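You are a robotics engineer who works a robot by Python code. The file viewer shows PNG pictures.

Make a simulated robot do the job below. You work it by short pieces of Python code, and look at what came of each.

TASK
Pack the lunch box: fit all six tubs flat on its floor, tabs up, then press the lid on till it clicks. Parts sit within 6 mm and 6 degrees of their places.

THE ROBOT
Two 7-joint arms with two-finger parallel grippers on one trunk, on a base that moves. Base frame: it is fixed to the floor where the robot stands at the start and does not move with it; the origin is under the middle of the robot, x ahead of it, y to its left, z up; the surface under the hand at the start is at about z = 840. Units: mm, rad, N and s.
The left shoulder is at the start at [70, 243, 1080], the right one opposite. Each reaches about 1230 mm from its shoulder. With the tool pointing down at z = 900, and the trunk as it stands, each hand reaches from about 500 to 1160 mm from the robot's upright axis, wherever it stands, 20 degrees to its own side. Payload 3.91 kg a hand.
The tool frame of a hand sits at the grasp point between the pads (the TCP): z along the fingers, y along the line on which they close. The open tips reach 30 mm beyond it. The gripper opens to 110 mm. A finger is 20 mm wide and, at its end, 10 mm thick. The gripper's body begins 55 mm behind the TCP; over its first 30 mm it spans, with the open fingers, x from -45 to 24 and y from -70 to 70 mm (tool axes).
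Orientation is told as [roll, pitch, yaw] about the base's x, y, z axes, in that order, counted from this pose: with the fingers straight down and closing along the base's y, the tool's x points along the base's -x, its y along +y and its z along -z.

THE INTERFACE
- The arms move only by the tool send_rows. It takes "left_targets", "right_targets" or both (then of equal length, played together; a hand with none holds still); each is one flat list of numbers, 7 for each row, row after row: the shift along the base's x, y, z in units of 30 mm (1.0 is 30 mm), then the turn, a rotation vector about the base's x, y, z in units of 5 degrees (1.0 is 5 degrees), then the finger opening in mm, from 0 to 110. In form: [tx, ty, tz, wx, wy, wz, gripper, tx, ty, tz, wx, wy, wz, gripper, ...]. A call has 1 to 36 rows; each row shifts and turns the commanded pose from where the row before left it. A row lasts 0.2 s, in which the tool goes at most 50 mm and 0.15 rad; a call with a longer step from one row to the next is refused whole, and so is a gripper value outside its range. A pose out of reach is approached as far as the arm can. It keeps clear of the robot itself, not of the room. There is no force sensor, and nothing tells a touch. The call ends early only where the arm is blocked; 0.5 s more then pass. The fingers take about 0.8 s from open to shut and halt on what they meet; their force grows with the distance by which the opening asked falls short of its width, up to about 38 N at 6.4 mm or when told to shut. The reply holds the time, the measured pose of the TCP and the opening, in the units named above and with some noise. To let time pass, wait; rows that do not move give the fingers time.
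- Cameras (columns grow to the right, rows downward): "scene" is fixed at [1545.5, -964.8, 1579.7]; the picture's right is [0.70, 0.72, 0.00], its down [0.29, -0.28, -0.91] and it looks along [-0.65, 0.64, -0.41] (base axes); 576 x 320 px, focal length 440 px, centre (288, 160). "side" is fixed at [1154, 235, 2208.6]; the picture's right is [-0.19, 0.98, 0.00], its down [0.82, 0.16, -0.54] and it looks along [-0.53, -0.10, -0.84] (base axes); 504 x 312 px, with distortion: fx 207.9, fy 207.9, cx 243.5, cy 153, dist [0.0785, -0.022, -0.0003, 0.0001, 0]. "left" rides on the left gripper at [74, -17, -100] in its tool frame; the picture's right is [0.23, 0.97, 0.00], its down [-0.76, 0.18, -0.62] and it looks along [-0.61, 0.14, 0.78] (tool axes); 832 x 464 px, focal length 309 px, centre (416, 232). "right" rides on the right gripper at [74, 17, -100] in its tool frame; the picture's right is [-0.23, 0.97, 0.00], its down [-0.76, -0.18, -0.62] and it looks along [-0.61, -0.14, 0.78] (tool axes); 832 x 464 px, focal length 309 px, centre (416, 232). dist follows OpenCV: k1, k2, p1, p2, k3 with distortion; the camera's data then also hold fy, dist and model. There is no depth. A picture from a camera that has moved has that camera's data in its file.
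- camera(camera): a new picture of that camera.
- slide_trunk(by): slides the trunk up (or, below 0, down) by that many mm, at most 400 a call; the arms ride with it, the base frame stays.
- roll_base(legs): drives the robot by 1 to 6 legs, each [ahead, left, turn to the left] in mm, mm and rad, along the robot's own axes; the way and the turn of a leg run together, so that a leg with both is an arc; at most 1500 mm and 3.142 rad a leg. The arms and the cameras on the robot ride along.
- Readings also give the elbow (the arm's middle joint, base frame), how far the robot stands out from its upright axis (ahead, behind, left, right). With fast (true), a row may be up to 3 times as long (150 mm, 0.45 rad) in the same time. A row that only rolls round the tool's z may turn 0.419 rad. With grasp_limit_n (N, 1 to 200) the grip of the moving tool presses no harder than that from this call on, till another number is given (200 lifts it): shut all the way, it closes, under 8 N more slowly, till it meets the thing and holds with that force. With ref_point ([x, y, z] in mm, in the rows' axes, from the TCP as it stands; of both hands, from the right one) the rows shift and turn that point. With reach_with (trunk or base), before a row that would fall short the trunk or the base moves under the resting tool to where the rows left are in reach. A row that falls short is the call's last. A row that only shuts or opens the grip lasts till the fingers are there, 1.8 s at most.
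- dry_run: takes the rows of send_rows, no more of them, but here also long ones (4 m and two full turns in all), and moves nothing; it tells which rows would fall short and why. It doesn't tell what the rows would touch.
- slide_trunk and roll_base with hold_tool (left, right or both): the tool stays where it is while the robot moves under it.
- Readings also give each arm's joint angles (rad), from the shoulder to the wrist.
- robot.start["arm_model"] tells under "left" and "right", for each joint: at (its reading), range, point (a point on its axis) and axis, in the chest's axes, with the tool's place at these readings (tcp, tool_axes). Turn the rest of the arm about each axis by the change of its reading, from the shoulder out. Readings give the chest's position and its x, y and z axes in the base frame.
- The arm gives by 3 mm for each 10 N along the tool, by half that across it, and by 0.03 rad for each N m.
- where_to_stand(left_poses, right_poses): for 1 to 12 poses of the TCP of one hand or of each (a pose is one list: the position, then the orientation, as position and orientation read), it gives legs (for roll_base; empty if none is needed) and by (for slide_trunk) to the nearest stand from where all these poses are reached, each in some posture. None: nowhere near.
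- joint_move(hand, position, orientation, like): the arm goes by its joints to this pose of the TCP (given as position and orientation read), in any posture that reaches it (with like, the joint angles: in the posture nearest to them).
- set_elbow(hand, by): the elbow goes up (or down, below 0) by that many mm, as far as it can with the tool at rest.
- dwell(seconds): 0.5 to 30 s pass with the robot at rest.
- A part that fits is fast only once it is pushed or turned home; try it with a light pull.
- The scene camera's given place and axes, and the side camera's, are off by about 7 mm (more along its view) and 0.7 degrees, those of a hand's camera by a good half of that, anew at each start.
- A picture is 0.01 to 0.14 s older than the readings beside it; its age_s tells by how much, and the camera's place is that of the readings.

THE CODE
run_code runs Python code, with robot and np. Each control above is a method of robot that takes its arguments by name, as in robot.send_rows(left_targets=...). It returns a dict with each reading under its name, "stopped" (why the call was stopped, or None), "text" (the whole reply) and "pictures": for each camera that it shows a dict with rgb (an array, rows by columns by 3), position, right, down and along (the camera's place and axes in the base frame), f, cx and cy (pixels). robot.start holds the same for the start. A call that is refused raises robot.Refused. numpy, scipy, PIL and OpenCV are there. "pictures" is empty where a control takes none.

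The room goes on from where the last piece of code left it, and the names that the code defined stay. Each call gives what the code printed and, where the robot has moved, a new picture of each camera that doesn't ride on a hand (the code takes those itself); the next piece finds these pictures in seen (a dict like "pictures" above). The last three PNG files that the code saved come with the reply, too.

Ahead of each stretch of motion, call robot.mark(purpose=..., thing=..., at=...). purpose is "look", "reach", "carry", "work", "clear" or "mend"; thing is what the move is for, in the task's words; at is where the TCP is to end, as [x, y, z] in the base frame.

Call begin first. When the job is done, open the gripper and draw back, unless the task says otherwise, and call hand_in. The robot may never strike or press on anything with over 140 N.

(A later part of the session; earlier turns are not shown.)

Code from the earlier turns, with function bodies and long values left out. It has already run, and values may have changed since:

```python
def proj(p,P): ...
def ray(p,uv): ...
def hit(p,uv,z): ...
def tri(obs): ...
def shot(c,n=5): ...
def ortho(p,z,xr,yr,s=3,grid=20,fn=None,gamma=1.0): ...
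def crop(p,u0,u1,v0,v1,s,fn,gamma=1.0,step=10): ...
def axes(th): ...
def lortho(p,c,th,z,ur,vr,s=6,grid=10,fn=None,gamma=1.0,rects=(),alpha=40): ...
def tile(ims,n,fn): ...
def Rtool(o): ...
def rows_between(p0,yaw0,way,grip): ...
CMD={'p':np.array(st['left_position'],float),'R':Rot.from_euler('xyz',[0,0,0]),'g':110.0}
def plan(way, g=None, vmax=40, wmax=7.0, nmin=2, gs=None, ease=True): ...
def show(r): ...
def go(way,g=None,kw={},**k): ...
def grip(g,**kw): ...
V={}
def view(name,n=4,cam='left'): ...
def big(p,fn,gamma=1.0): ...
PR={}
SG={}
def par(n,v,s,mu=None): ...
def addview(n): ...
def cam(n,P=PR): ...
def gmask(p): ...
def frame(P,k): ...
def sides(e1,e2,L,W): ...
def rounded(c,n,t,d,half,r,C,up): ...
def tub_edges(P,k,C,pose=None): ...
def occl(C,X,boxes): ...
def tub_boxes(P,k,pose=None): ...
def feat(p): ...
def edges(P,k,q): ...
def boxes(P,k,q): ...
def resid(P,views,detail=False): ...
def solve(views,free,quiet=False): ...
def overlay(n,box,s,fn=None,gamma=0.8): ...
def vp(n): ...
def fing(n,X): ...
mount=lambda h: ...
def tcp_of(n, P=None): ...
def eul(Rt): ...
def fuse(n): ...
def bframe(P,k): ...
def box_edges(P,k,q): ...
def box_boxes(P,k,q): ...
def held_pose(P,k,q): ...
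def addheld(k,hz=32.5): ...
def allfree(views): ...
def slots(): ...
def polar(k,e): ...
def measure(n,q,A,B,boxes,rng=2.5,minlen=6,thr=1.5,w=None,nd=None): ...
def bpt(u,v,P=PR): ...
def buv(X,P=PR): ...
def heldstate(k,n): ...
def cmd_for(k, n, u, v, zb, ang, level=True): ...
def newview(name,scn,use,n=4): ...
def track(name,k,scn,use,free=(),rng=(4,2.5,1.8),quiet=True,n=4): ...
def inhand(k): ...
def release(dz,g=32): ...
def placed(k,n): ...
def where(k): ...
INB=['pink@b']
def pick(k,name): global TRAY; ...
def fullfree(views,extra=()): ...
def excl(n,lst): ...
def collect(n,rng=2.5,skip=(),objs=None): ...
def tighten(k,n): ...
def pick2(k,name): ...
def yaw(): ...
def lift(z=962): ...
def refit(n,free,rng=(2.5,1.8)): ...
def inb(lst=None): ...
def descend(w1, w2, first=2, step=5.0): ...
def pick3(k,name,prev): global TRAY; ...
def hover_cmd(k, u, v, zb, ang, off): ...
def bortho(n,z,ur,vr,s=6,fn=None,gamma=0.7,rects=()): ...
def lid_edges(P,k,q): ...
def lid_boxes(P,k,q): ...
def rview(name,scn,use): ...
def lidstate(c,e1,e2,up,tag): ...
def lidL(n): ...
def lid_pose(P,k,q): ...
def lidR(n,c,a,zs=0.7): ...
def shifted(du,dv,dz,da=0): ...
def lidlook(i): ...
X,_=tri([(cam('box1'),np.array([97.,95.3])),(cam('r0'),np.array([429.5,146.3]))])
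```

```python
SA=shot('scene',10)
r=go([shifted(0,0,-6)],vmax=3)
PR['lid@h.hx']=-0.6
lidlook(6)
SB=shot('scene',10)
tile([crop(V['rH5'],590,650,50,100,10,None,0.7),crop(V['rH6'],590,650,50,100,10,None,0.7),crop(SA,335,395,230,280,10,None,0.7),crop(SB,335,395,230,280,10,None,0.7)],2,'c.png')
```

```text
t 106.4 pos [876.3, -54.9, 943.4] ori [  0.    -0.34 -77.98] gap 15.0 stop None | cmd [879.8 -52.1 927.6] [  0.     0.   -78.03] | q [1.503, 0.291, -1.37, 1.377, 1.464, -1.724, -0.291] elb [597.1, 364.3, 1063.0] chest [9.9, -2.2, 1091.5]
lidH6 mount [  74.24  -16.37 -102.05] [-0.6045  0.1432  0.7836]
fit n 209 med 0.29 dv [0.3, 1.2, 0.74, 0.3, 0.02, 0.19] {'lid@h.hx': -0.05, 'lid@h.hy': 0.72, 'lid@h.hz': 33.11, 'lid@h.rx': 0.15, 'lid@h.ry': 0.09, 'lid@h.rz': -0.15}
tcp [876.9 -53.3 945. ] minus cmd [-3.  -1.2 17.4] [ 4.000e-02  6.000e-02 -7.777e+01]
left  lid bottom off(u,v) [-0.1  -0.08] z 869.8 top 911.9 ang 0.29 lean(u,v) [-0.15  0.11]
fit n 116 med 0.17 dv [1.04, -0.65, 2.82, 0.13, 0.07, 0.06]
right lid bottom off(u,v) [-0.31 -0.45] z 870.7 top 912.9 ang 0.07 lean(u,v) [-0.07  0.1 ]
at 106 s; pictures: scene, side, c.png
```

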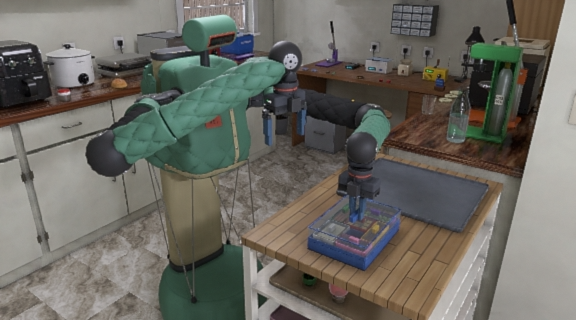

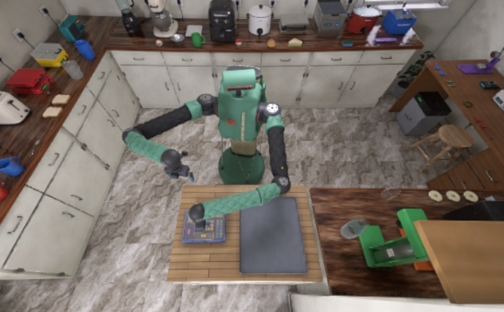

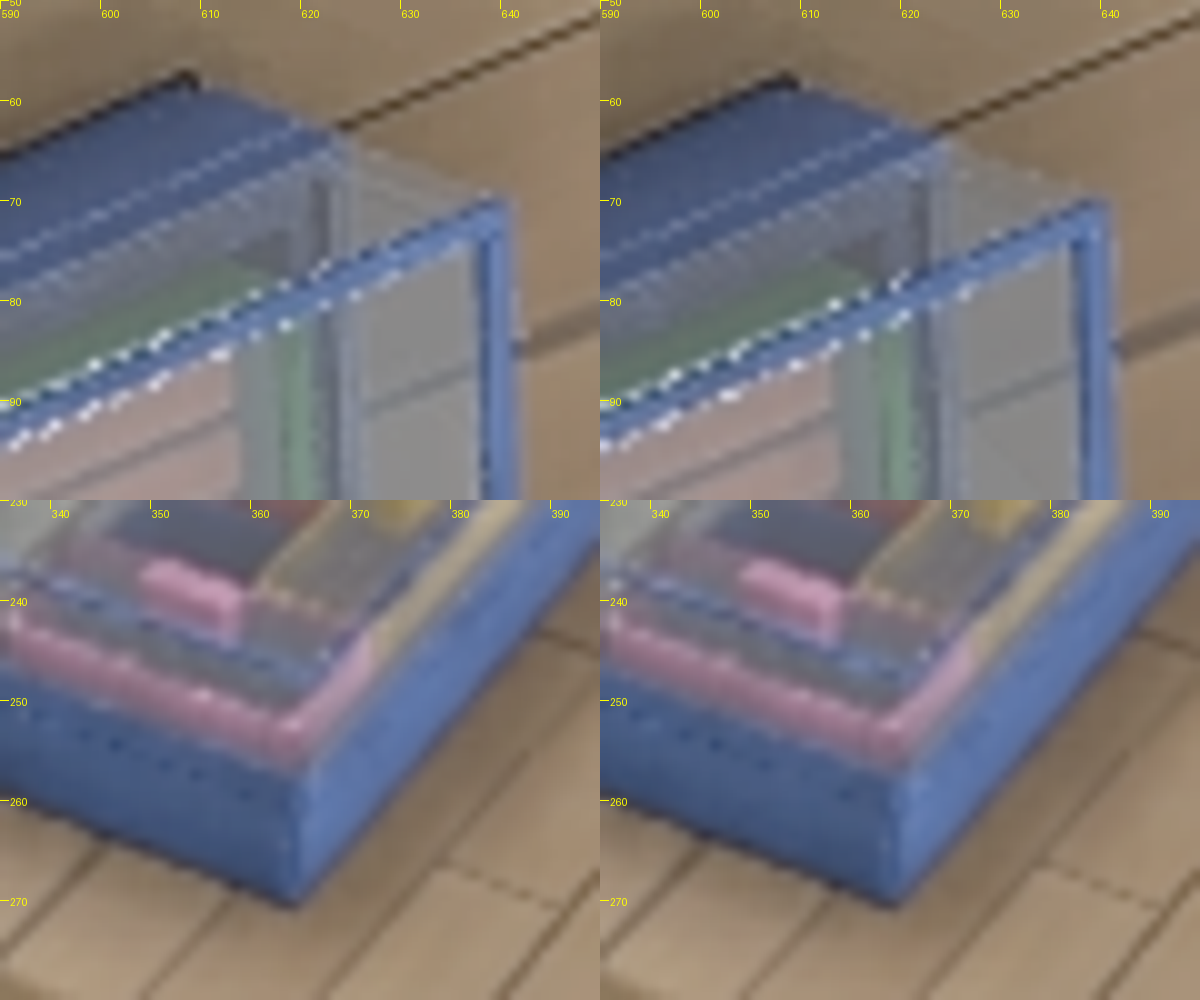

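```python
robot.mark(purpose='work',thing='lid',at=[877.5,-53.5,947])
r=go([shifted(0,0,18.2)],vmax=7)
PR['lid@h.hx']=-0.6
lidlook(7)
SC=shot('scene',10)
tile([crop(V['rH6'],590,650,50,100,10,None,0.7),crop(V['rH7'],590,650,50,100,10,None,0.7),crop(SB,335,395,230,280,10,None,0.7),crop(SC,335,395,230,280,10,None,0.7)],2,'c.png')
```

```text
t 107.5 pos [876.7, -54.9, 943.4] ori [ -0.11  -0.34 -77.98] gap 15.0 stop None | cmd [879.8 -52.1 945.8] [  0.     0.   -78.03] | q [1.504, 0.295, -1.367, 1.384, 1.464, -1.73, -0.288] elb [599.1, 365.3, 1065.2] chest [11.8, -1.6, 1090.7]
lidH7 mount [  74.34  -16.04 -100.82] [-0.6047  0.144   0.7833]
fit n 209 med 0.3 dv [-0.26, 1.05, 1.35, 0.34, 0.05, 0.21] {'lid@h.hx': 0.01, 'lid@h.hy': 0.74, 'lid@h.hz': 33.12, 'lid@h.rx': 0.04, 'lid@h.ry': 0.04, 'lid@h.rz': -0.14}
tcp [876.9 -53.4 945. ] minus cmd [-2.9 -1.3 -0.8] [-5.000e-02  9.000e-02 -7.776e+01]
left  lid bottom off(u,v) [-0.13 -0.06] z 869.8 top 911.9 ang 0.29 lean(u,v) [-0.12  0.09]
fit n 114 med 0.15 dv [-0.2, -0.16, 2.94, 0.09, 0.14, 0.11]
right lid bottom off(u,v) [-0.33 -0.36] z 870.6 top 912.8 ang 0.06 lean(u,v) [-0.1   0.07]
at 107 s; pictures: scene, side, c.png
```

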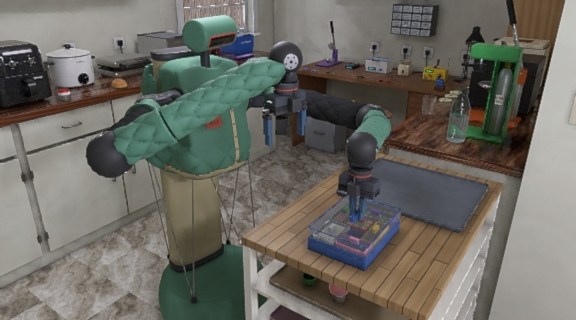

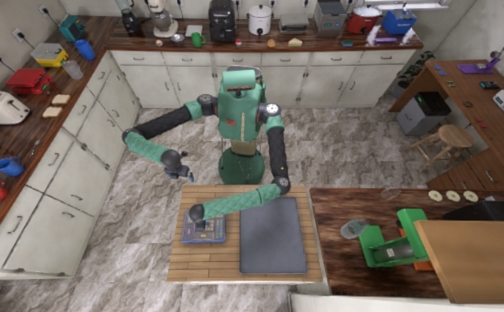

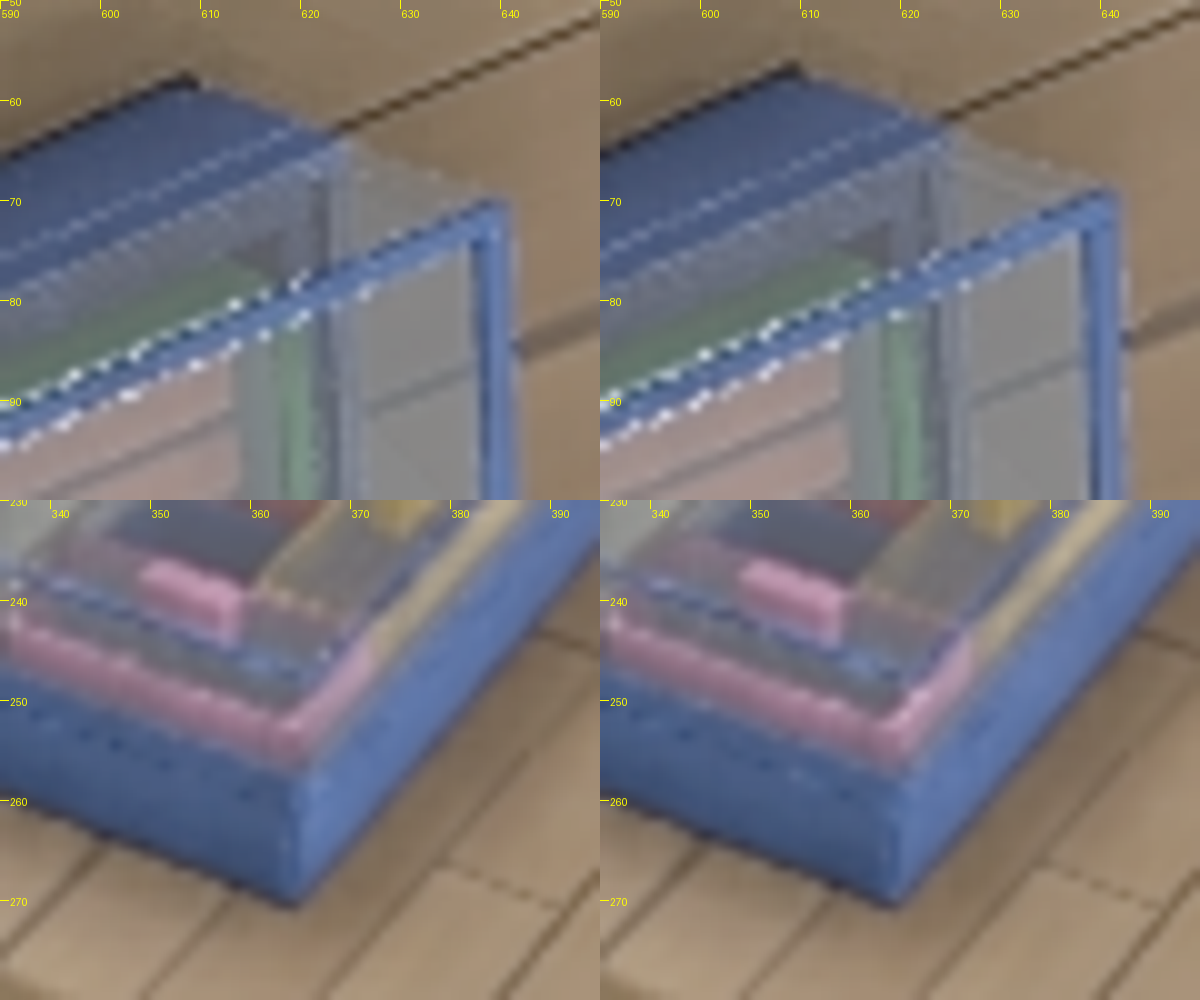

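```python
robot.mark(purpose='clear',thing='lid',at=[850,0,1060])
r=grip(45)
newview('lidO',INB+['box'],INB);n='lidO'
for a in 'xyz': SG[n+'.p'+a]=1.5;SG[n+'.r'+a]=0.12
for g in (5,3,1.8):
    collect(n,g);solve([n],vp(n),quiet=True)
t,Rt=tcp_of(n,PR);print('tcp',t.round(1),'minus cmd',(t-CMD['p']).round(1))
rview('rO',INB+['box'],['box']); lidR('rO',np.array([877,-53.3,912]),-77.8)
big(V['lidO'],'a.png',0.9)
```

```text
t 108.2 pos [879.8, -52.5, 947.4] ori [ -0.23  -0.23 -77.98] gap 45.1 stop None | cmd [879.8 -52.1 945.8] [  0.     0.   -78.03] | q [1.506, 0.293, -1.367, 1.381, 1.466, -1.733, -0.29] elb [597.4, 360.9, 1066.0] chest [12.0, -1.6, 1091.1]
lidO mount [  73.65  -18.27 -100.12] [-0.6056  0.1443  0.7827]
tcp [878.  -52.3 947.6] minus cmd [-1.8 -0.2  1.7]
fit n 113 med 0.16 dv [-0.26, -0.17, 3.16, 0.08, 0.16, 0.13]
right lid bottom off(u,v) [-0.33 -0.33] z 870.6 top 912.8 ang 0.04 lean(u,v) [-0.09  0.1 ]
at 108 s; pictures: scene, side, a.png
```

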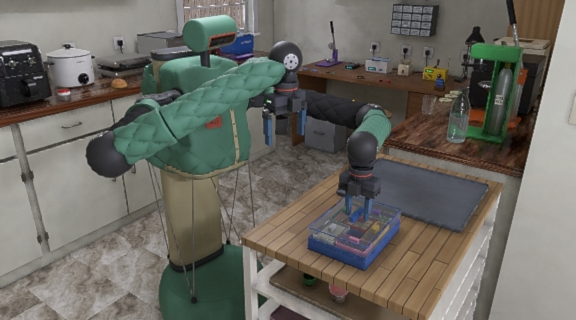

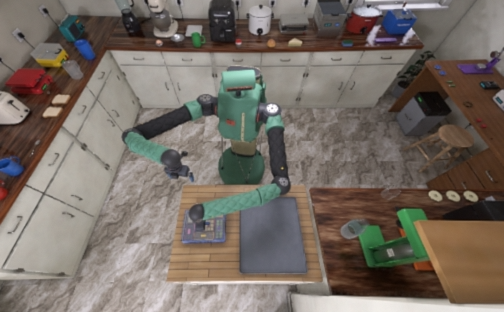

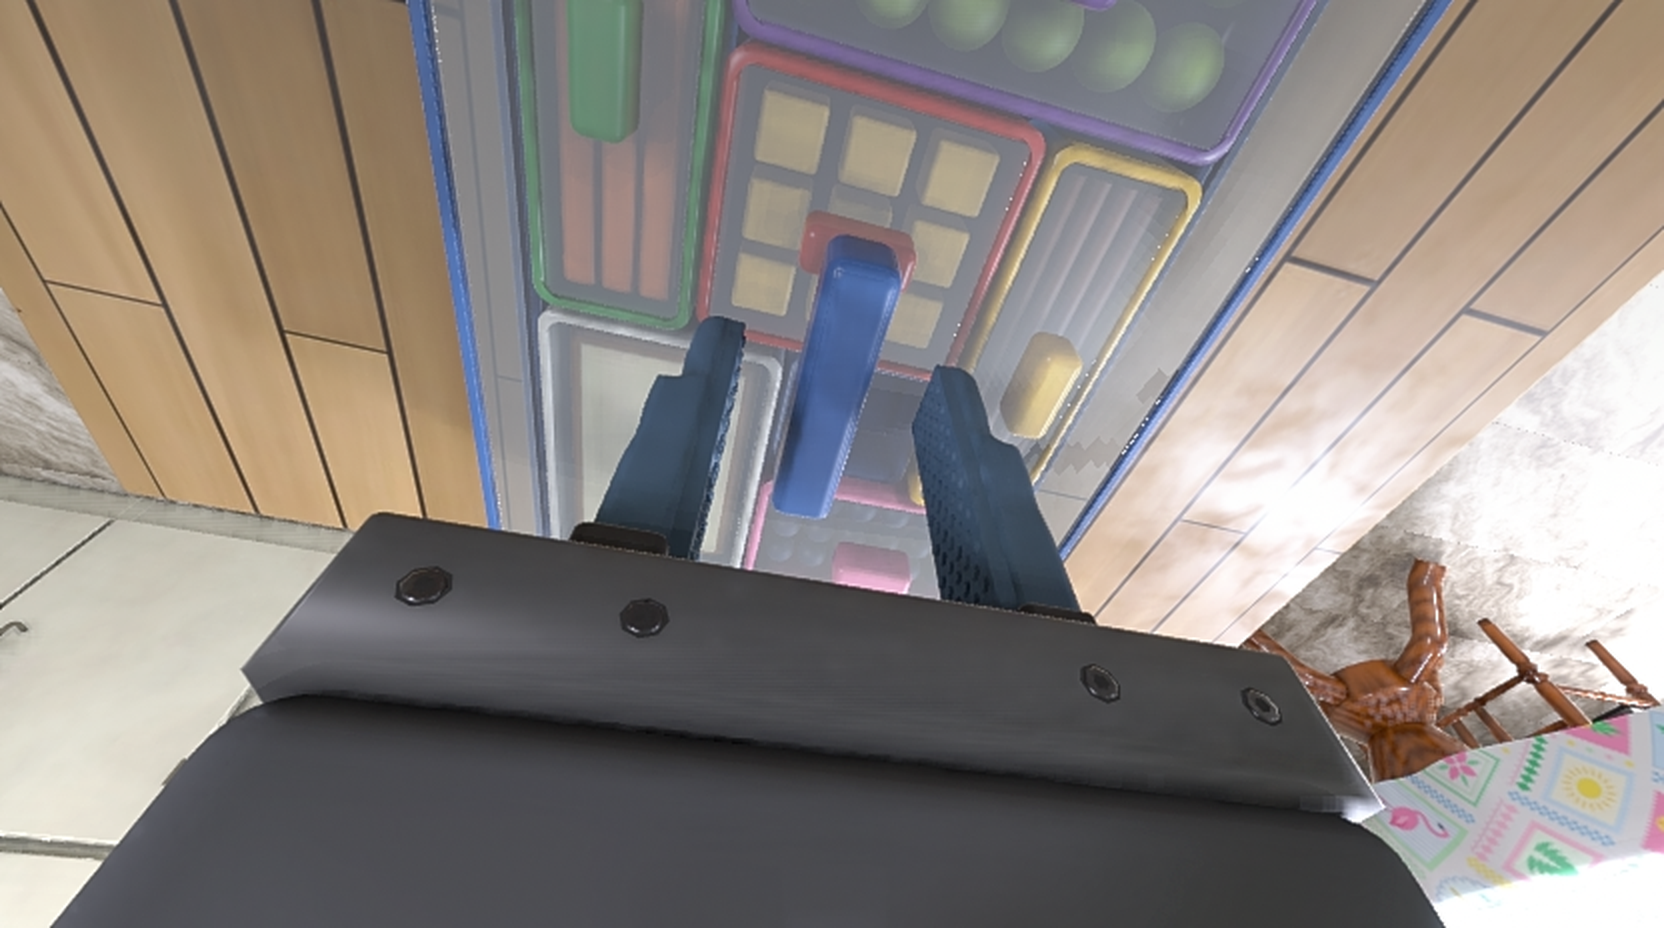

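```python
robot.mark(purpose='clear',thing='lid',at=[825,150,1060])
x,y,z=CMD['p']
r=go([[x,y+2,990,-78],[x-18,y+65,1035,-78],[825,150,1060,-78]],g=90)
p=view('end');fuse('end');addview('end');p['name']='end'
rview('rE',INB+['box'],['box']); lidR('rE',np.array([877,-53.3,912]),-77.8)
big(V['end'],'a.png',0.9);crop(V['rE'],410,680,30,270,5,'b.png',0.7)
SE=shot('scene',8);crop(SE,290,510,140,290,7,'c.png',0.8)
```

```text
t 110.3 pos [822.7, 148.0, 1062.9] ori [ -0.23  -0.23 -77.98] gap 89.8 stop None | cmd [ 825.  150. 1060.] [  0.   0. -78.] | q [1.681, 0.651, -1.398, 1.639, 1.67, -1.796, -0.354] elb [522.8, 541.9, 1142.9] chest [12.0, -0.4, 1085.1]
end mount [ 74.54 -17.67 -99.43] [-0.6053  0.1452  0.7827]
fit n 118 med 0.17 dv [0.34, 0.36, 2.1, 0.12, 0.08, 0.13]
right lid bottom off(u,v) [-0.39 -0.4 ] z 870.8 top 913.0 ang 0.04 lean(u,v) [-0.06  0.13]
at 110 s; pictures: scene, side, a.png, b.png, c.png
```

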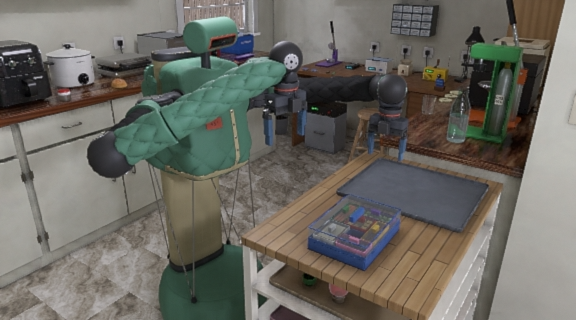

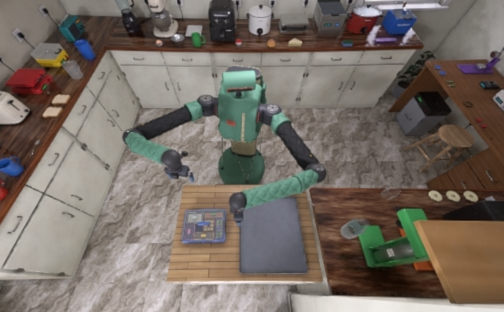

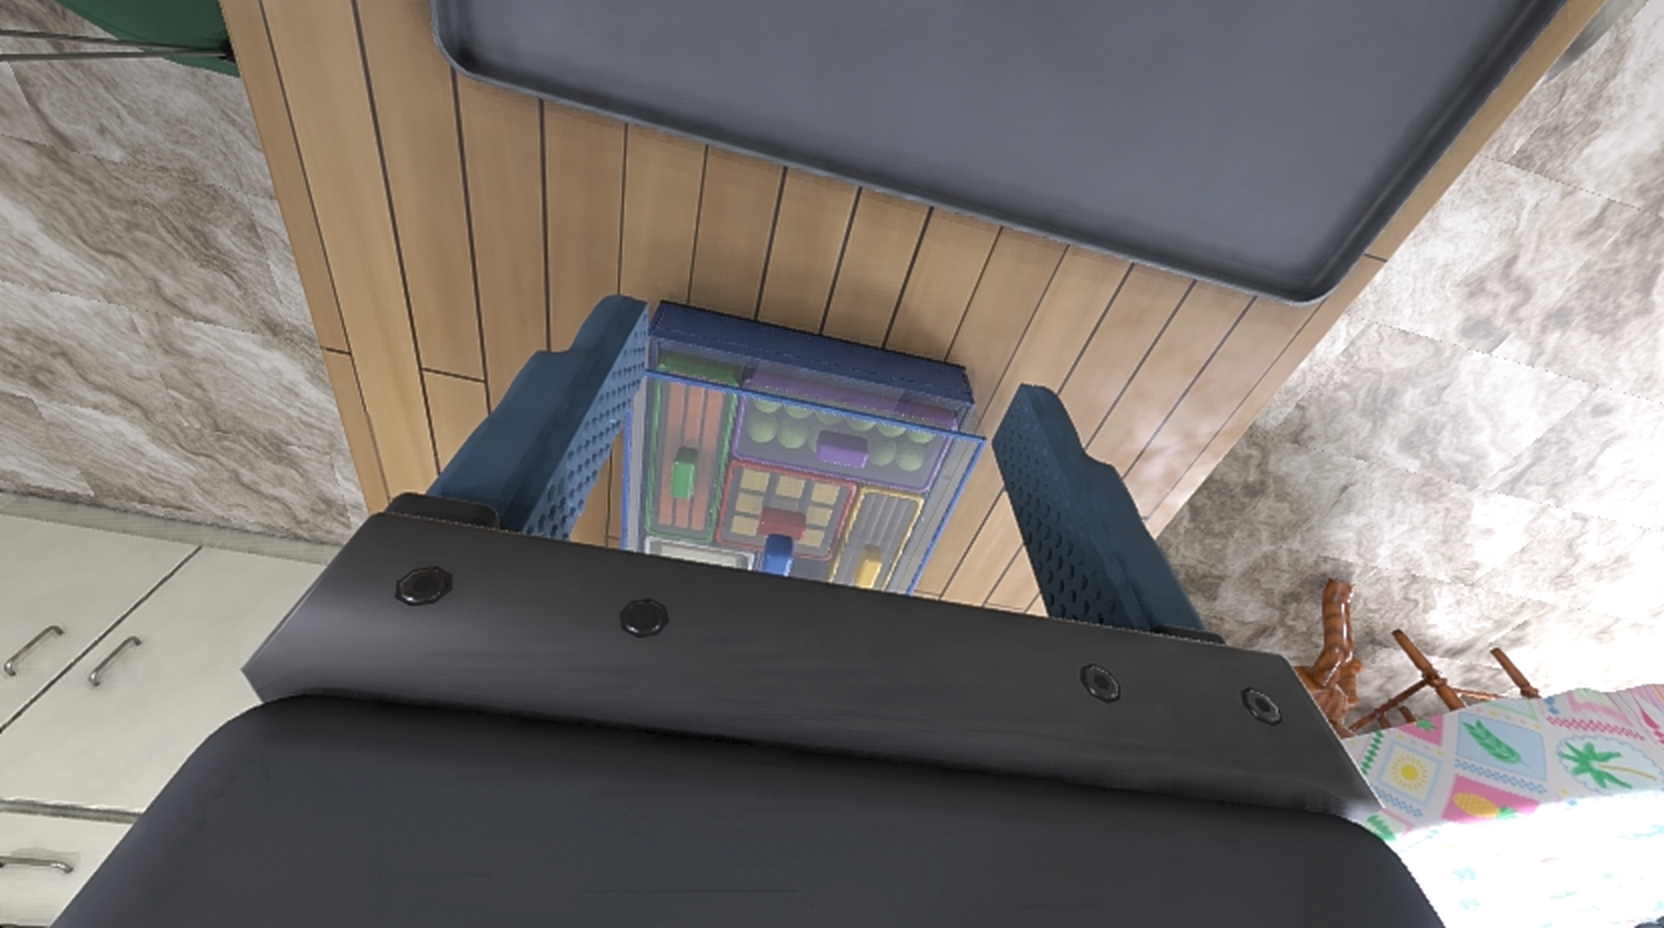

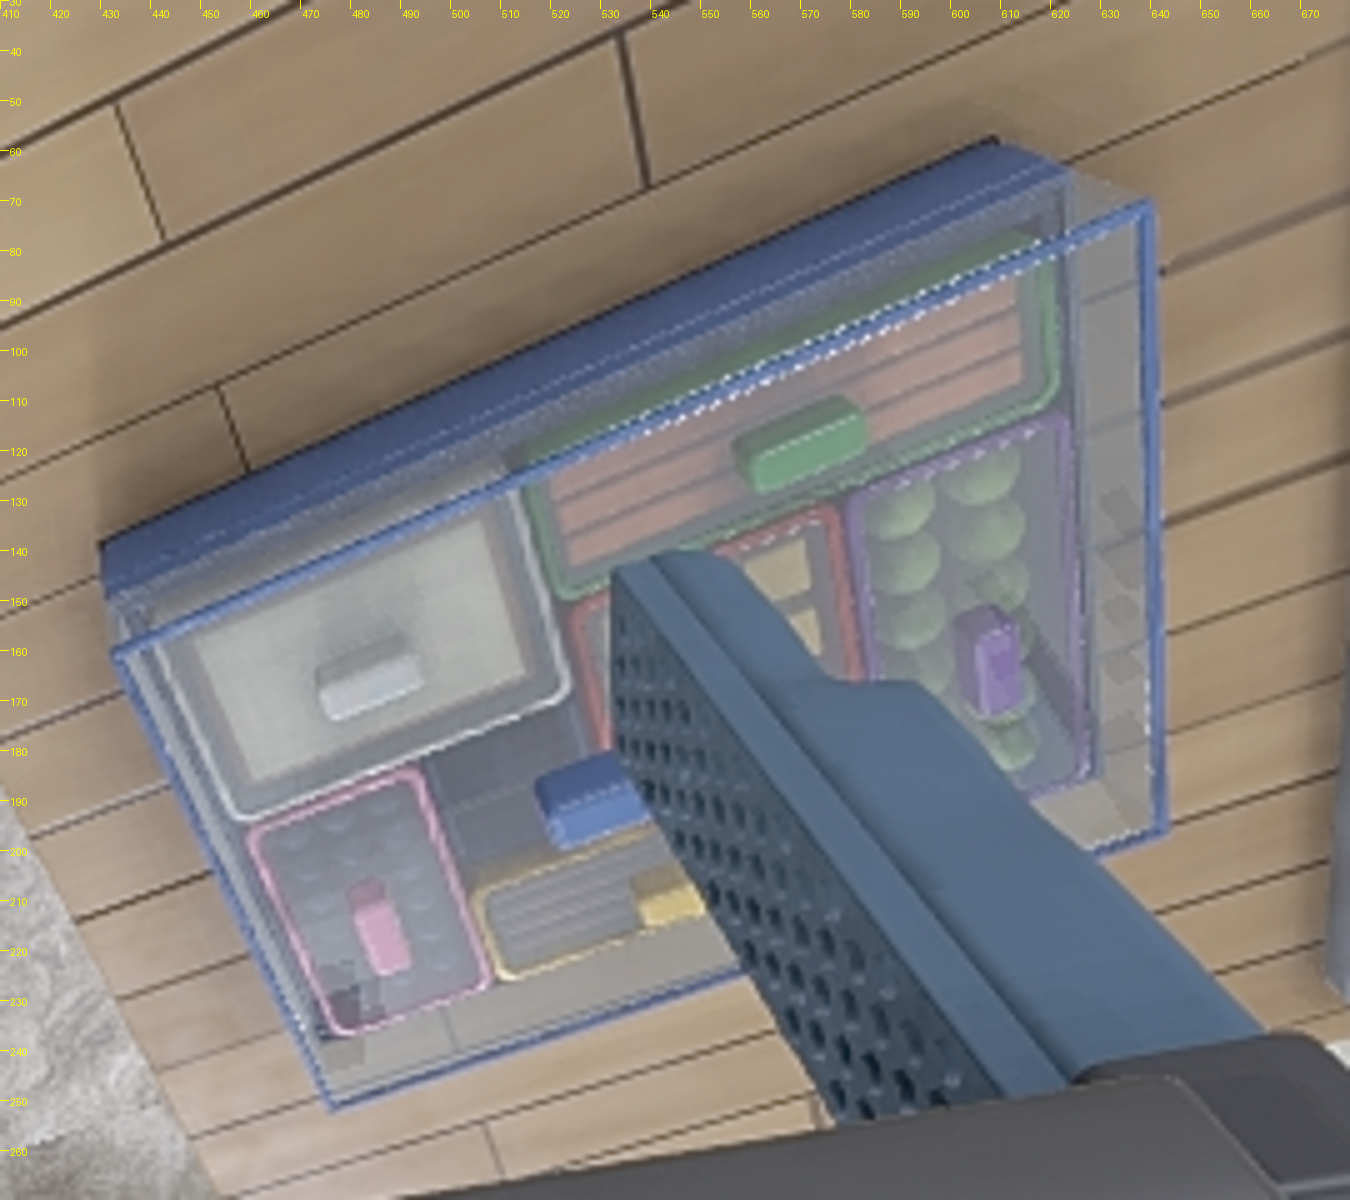

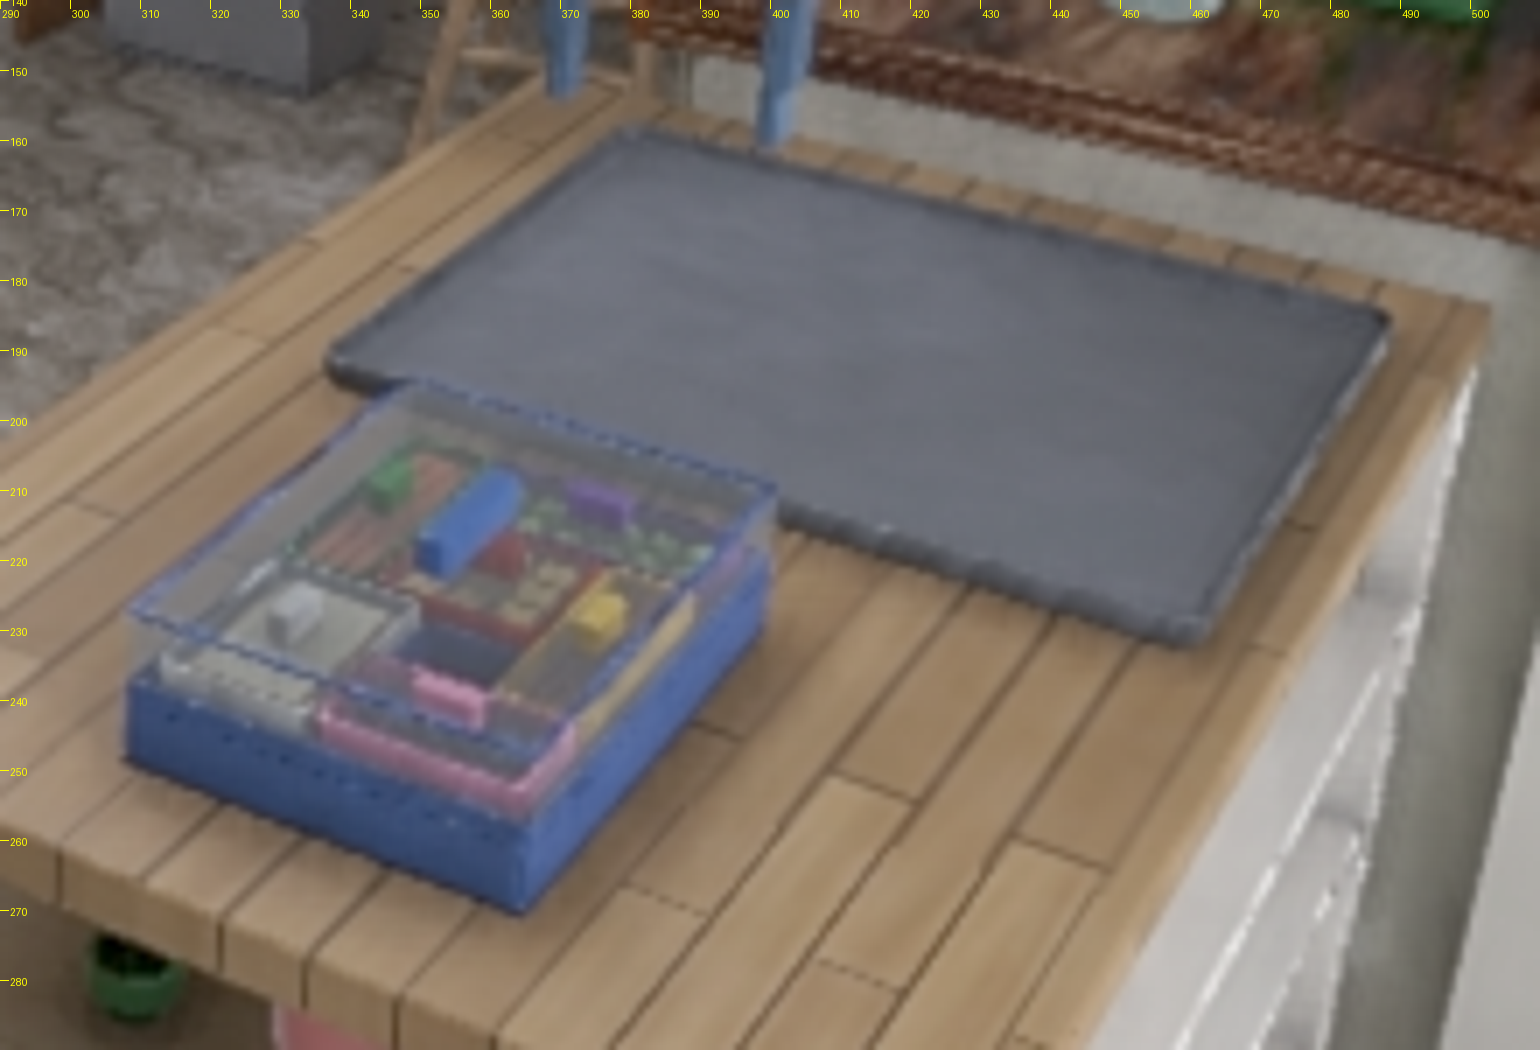

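Request:
hand_in()

```text
Handed in.
```

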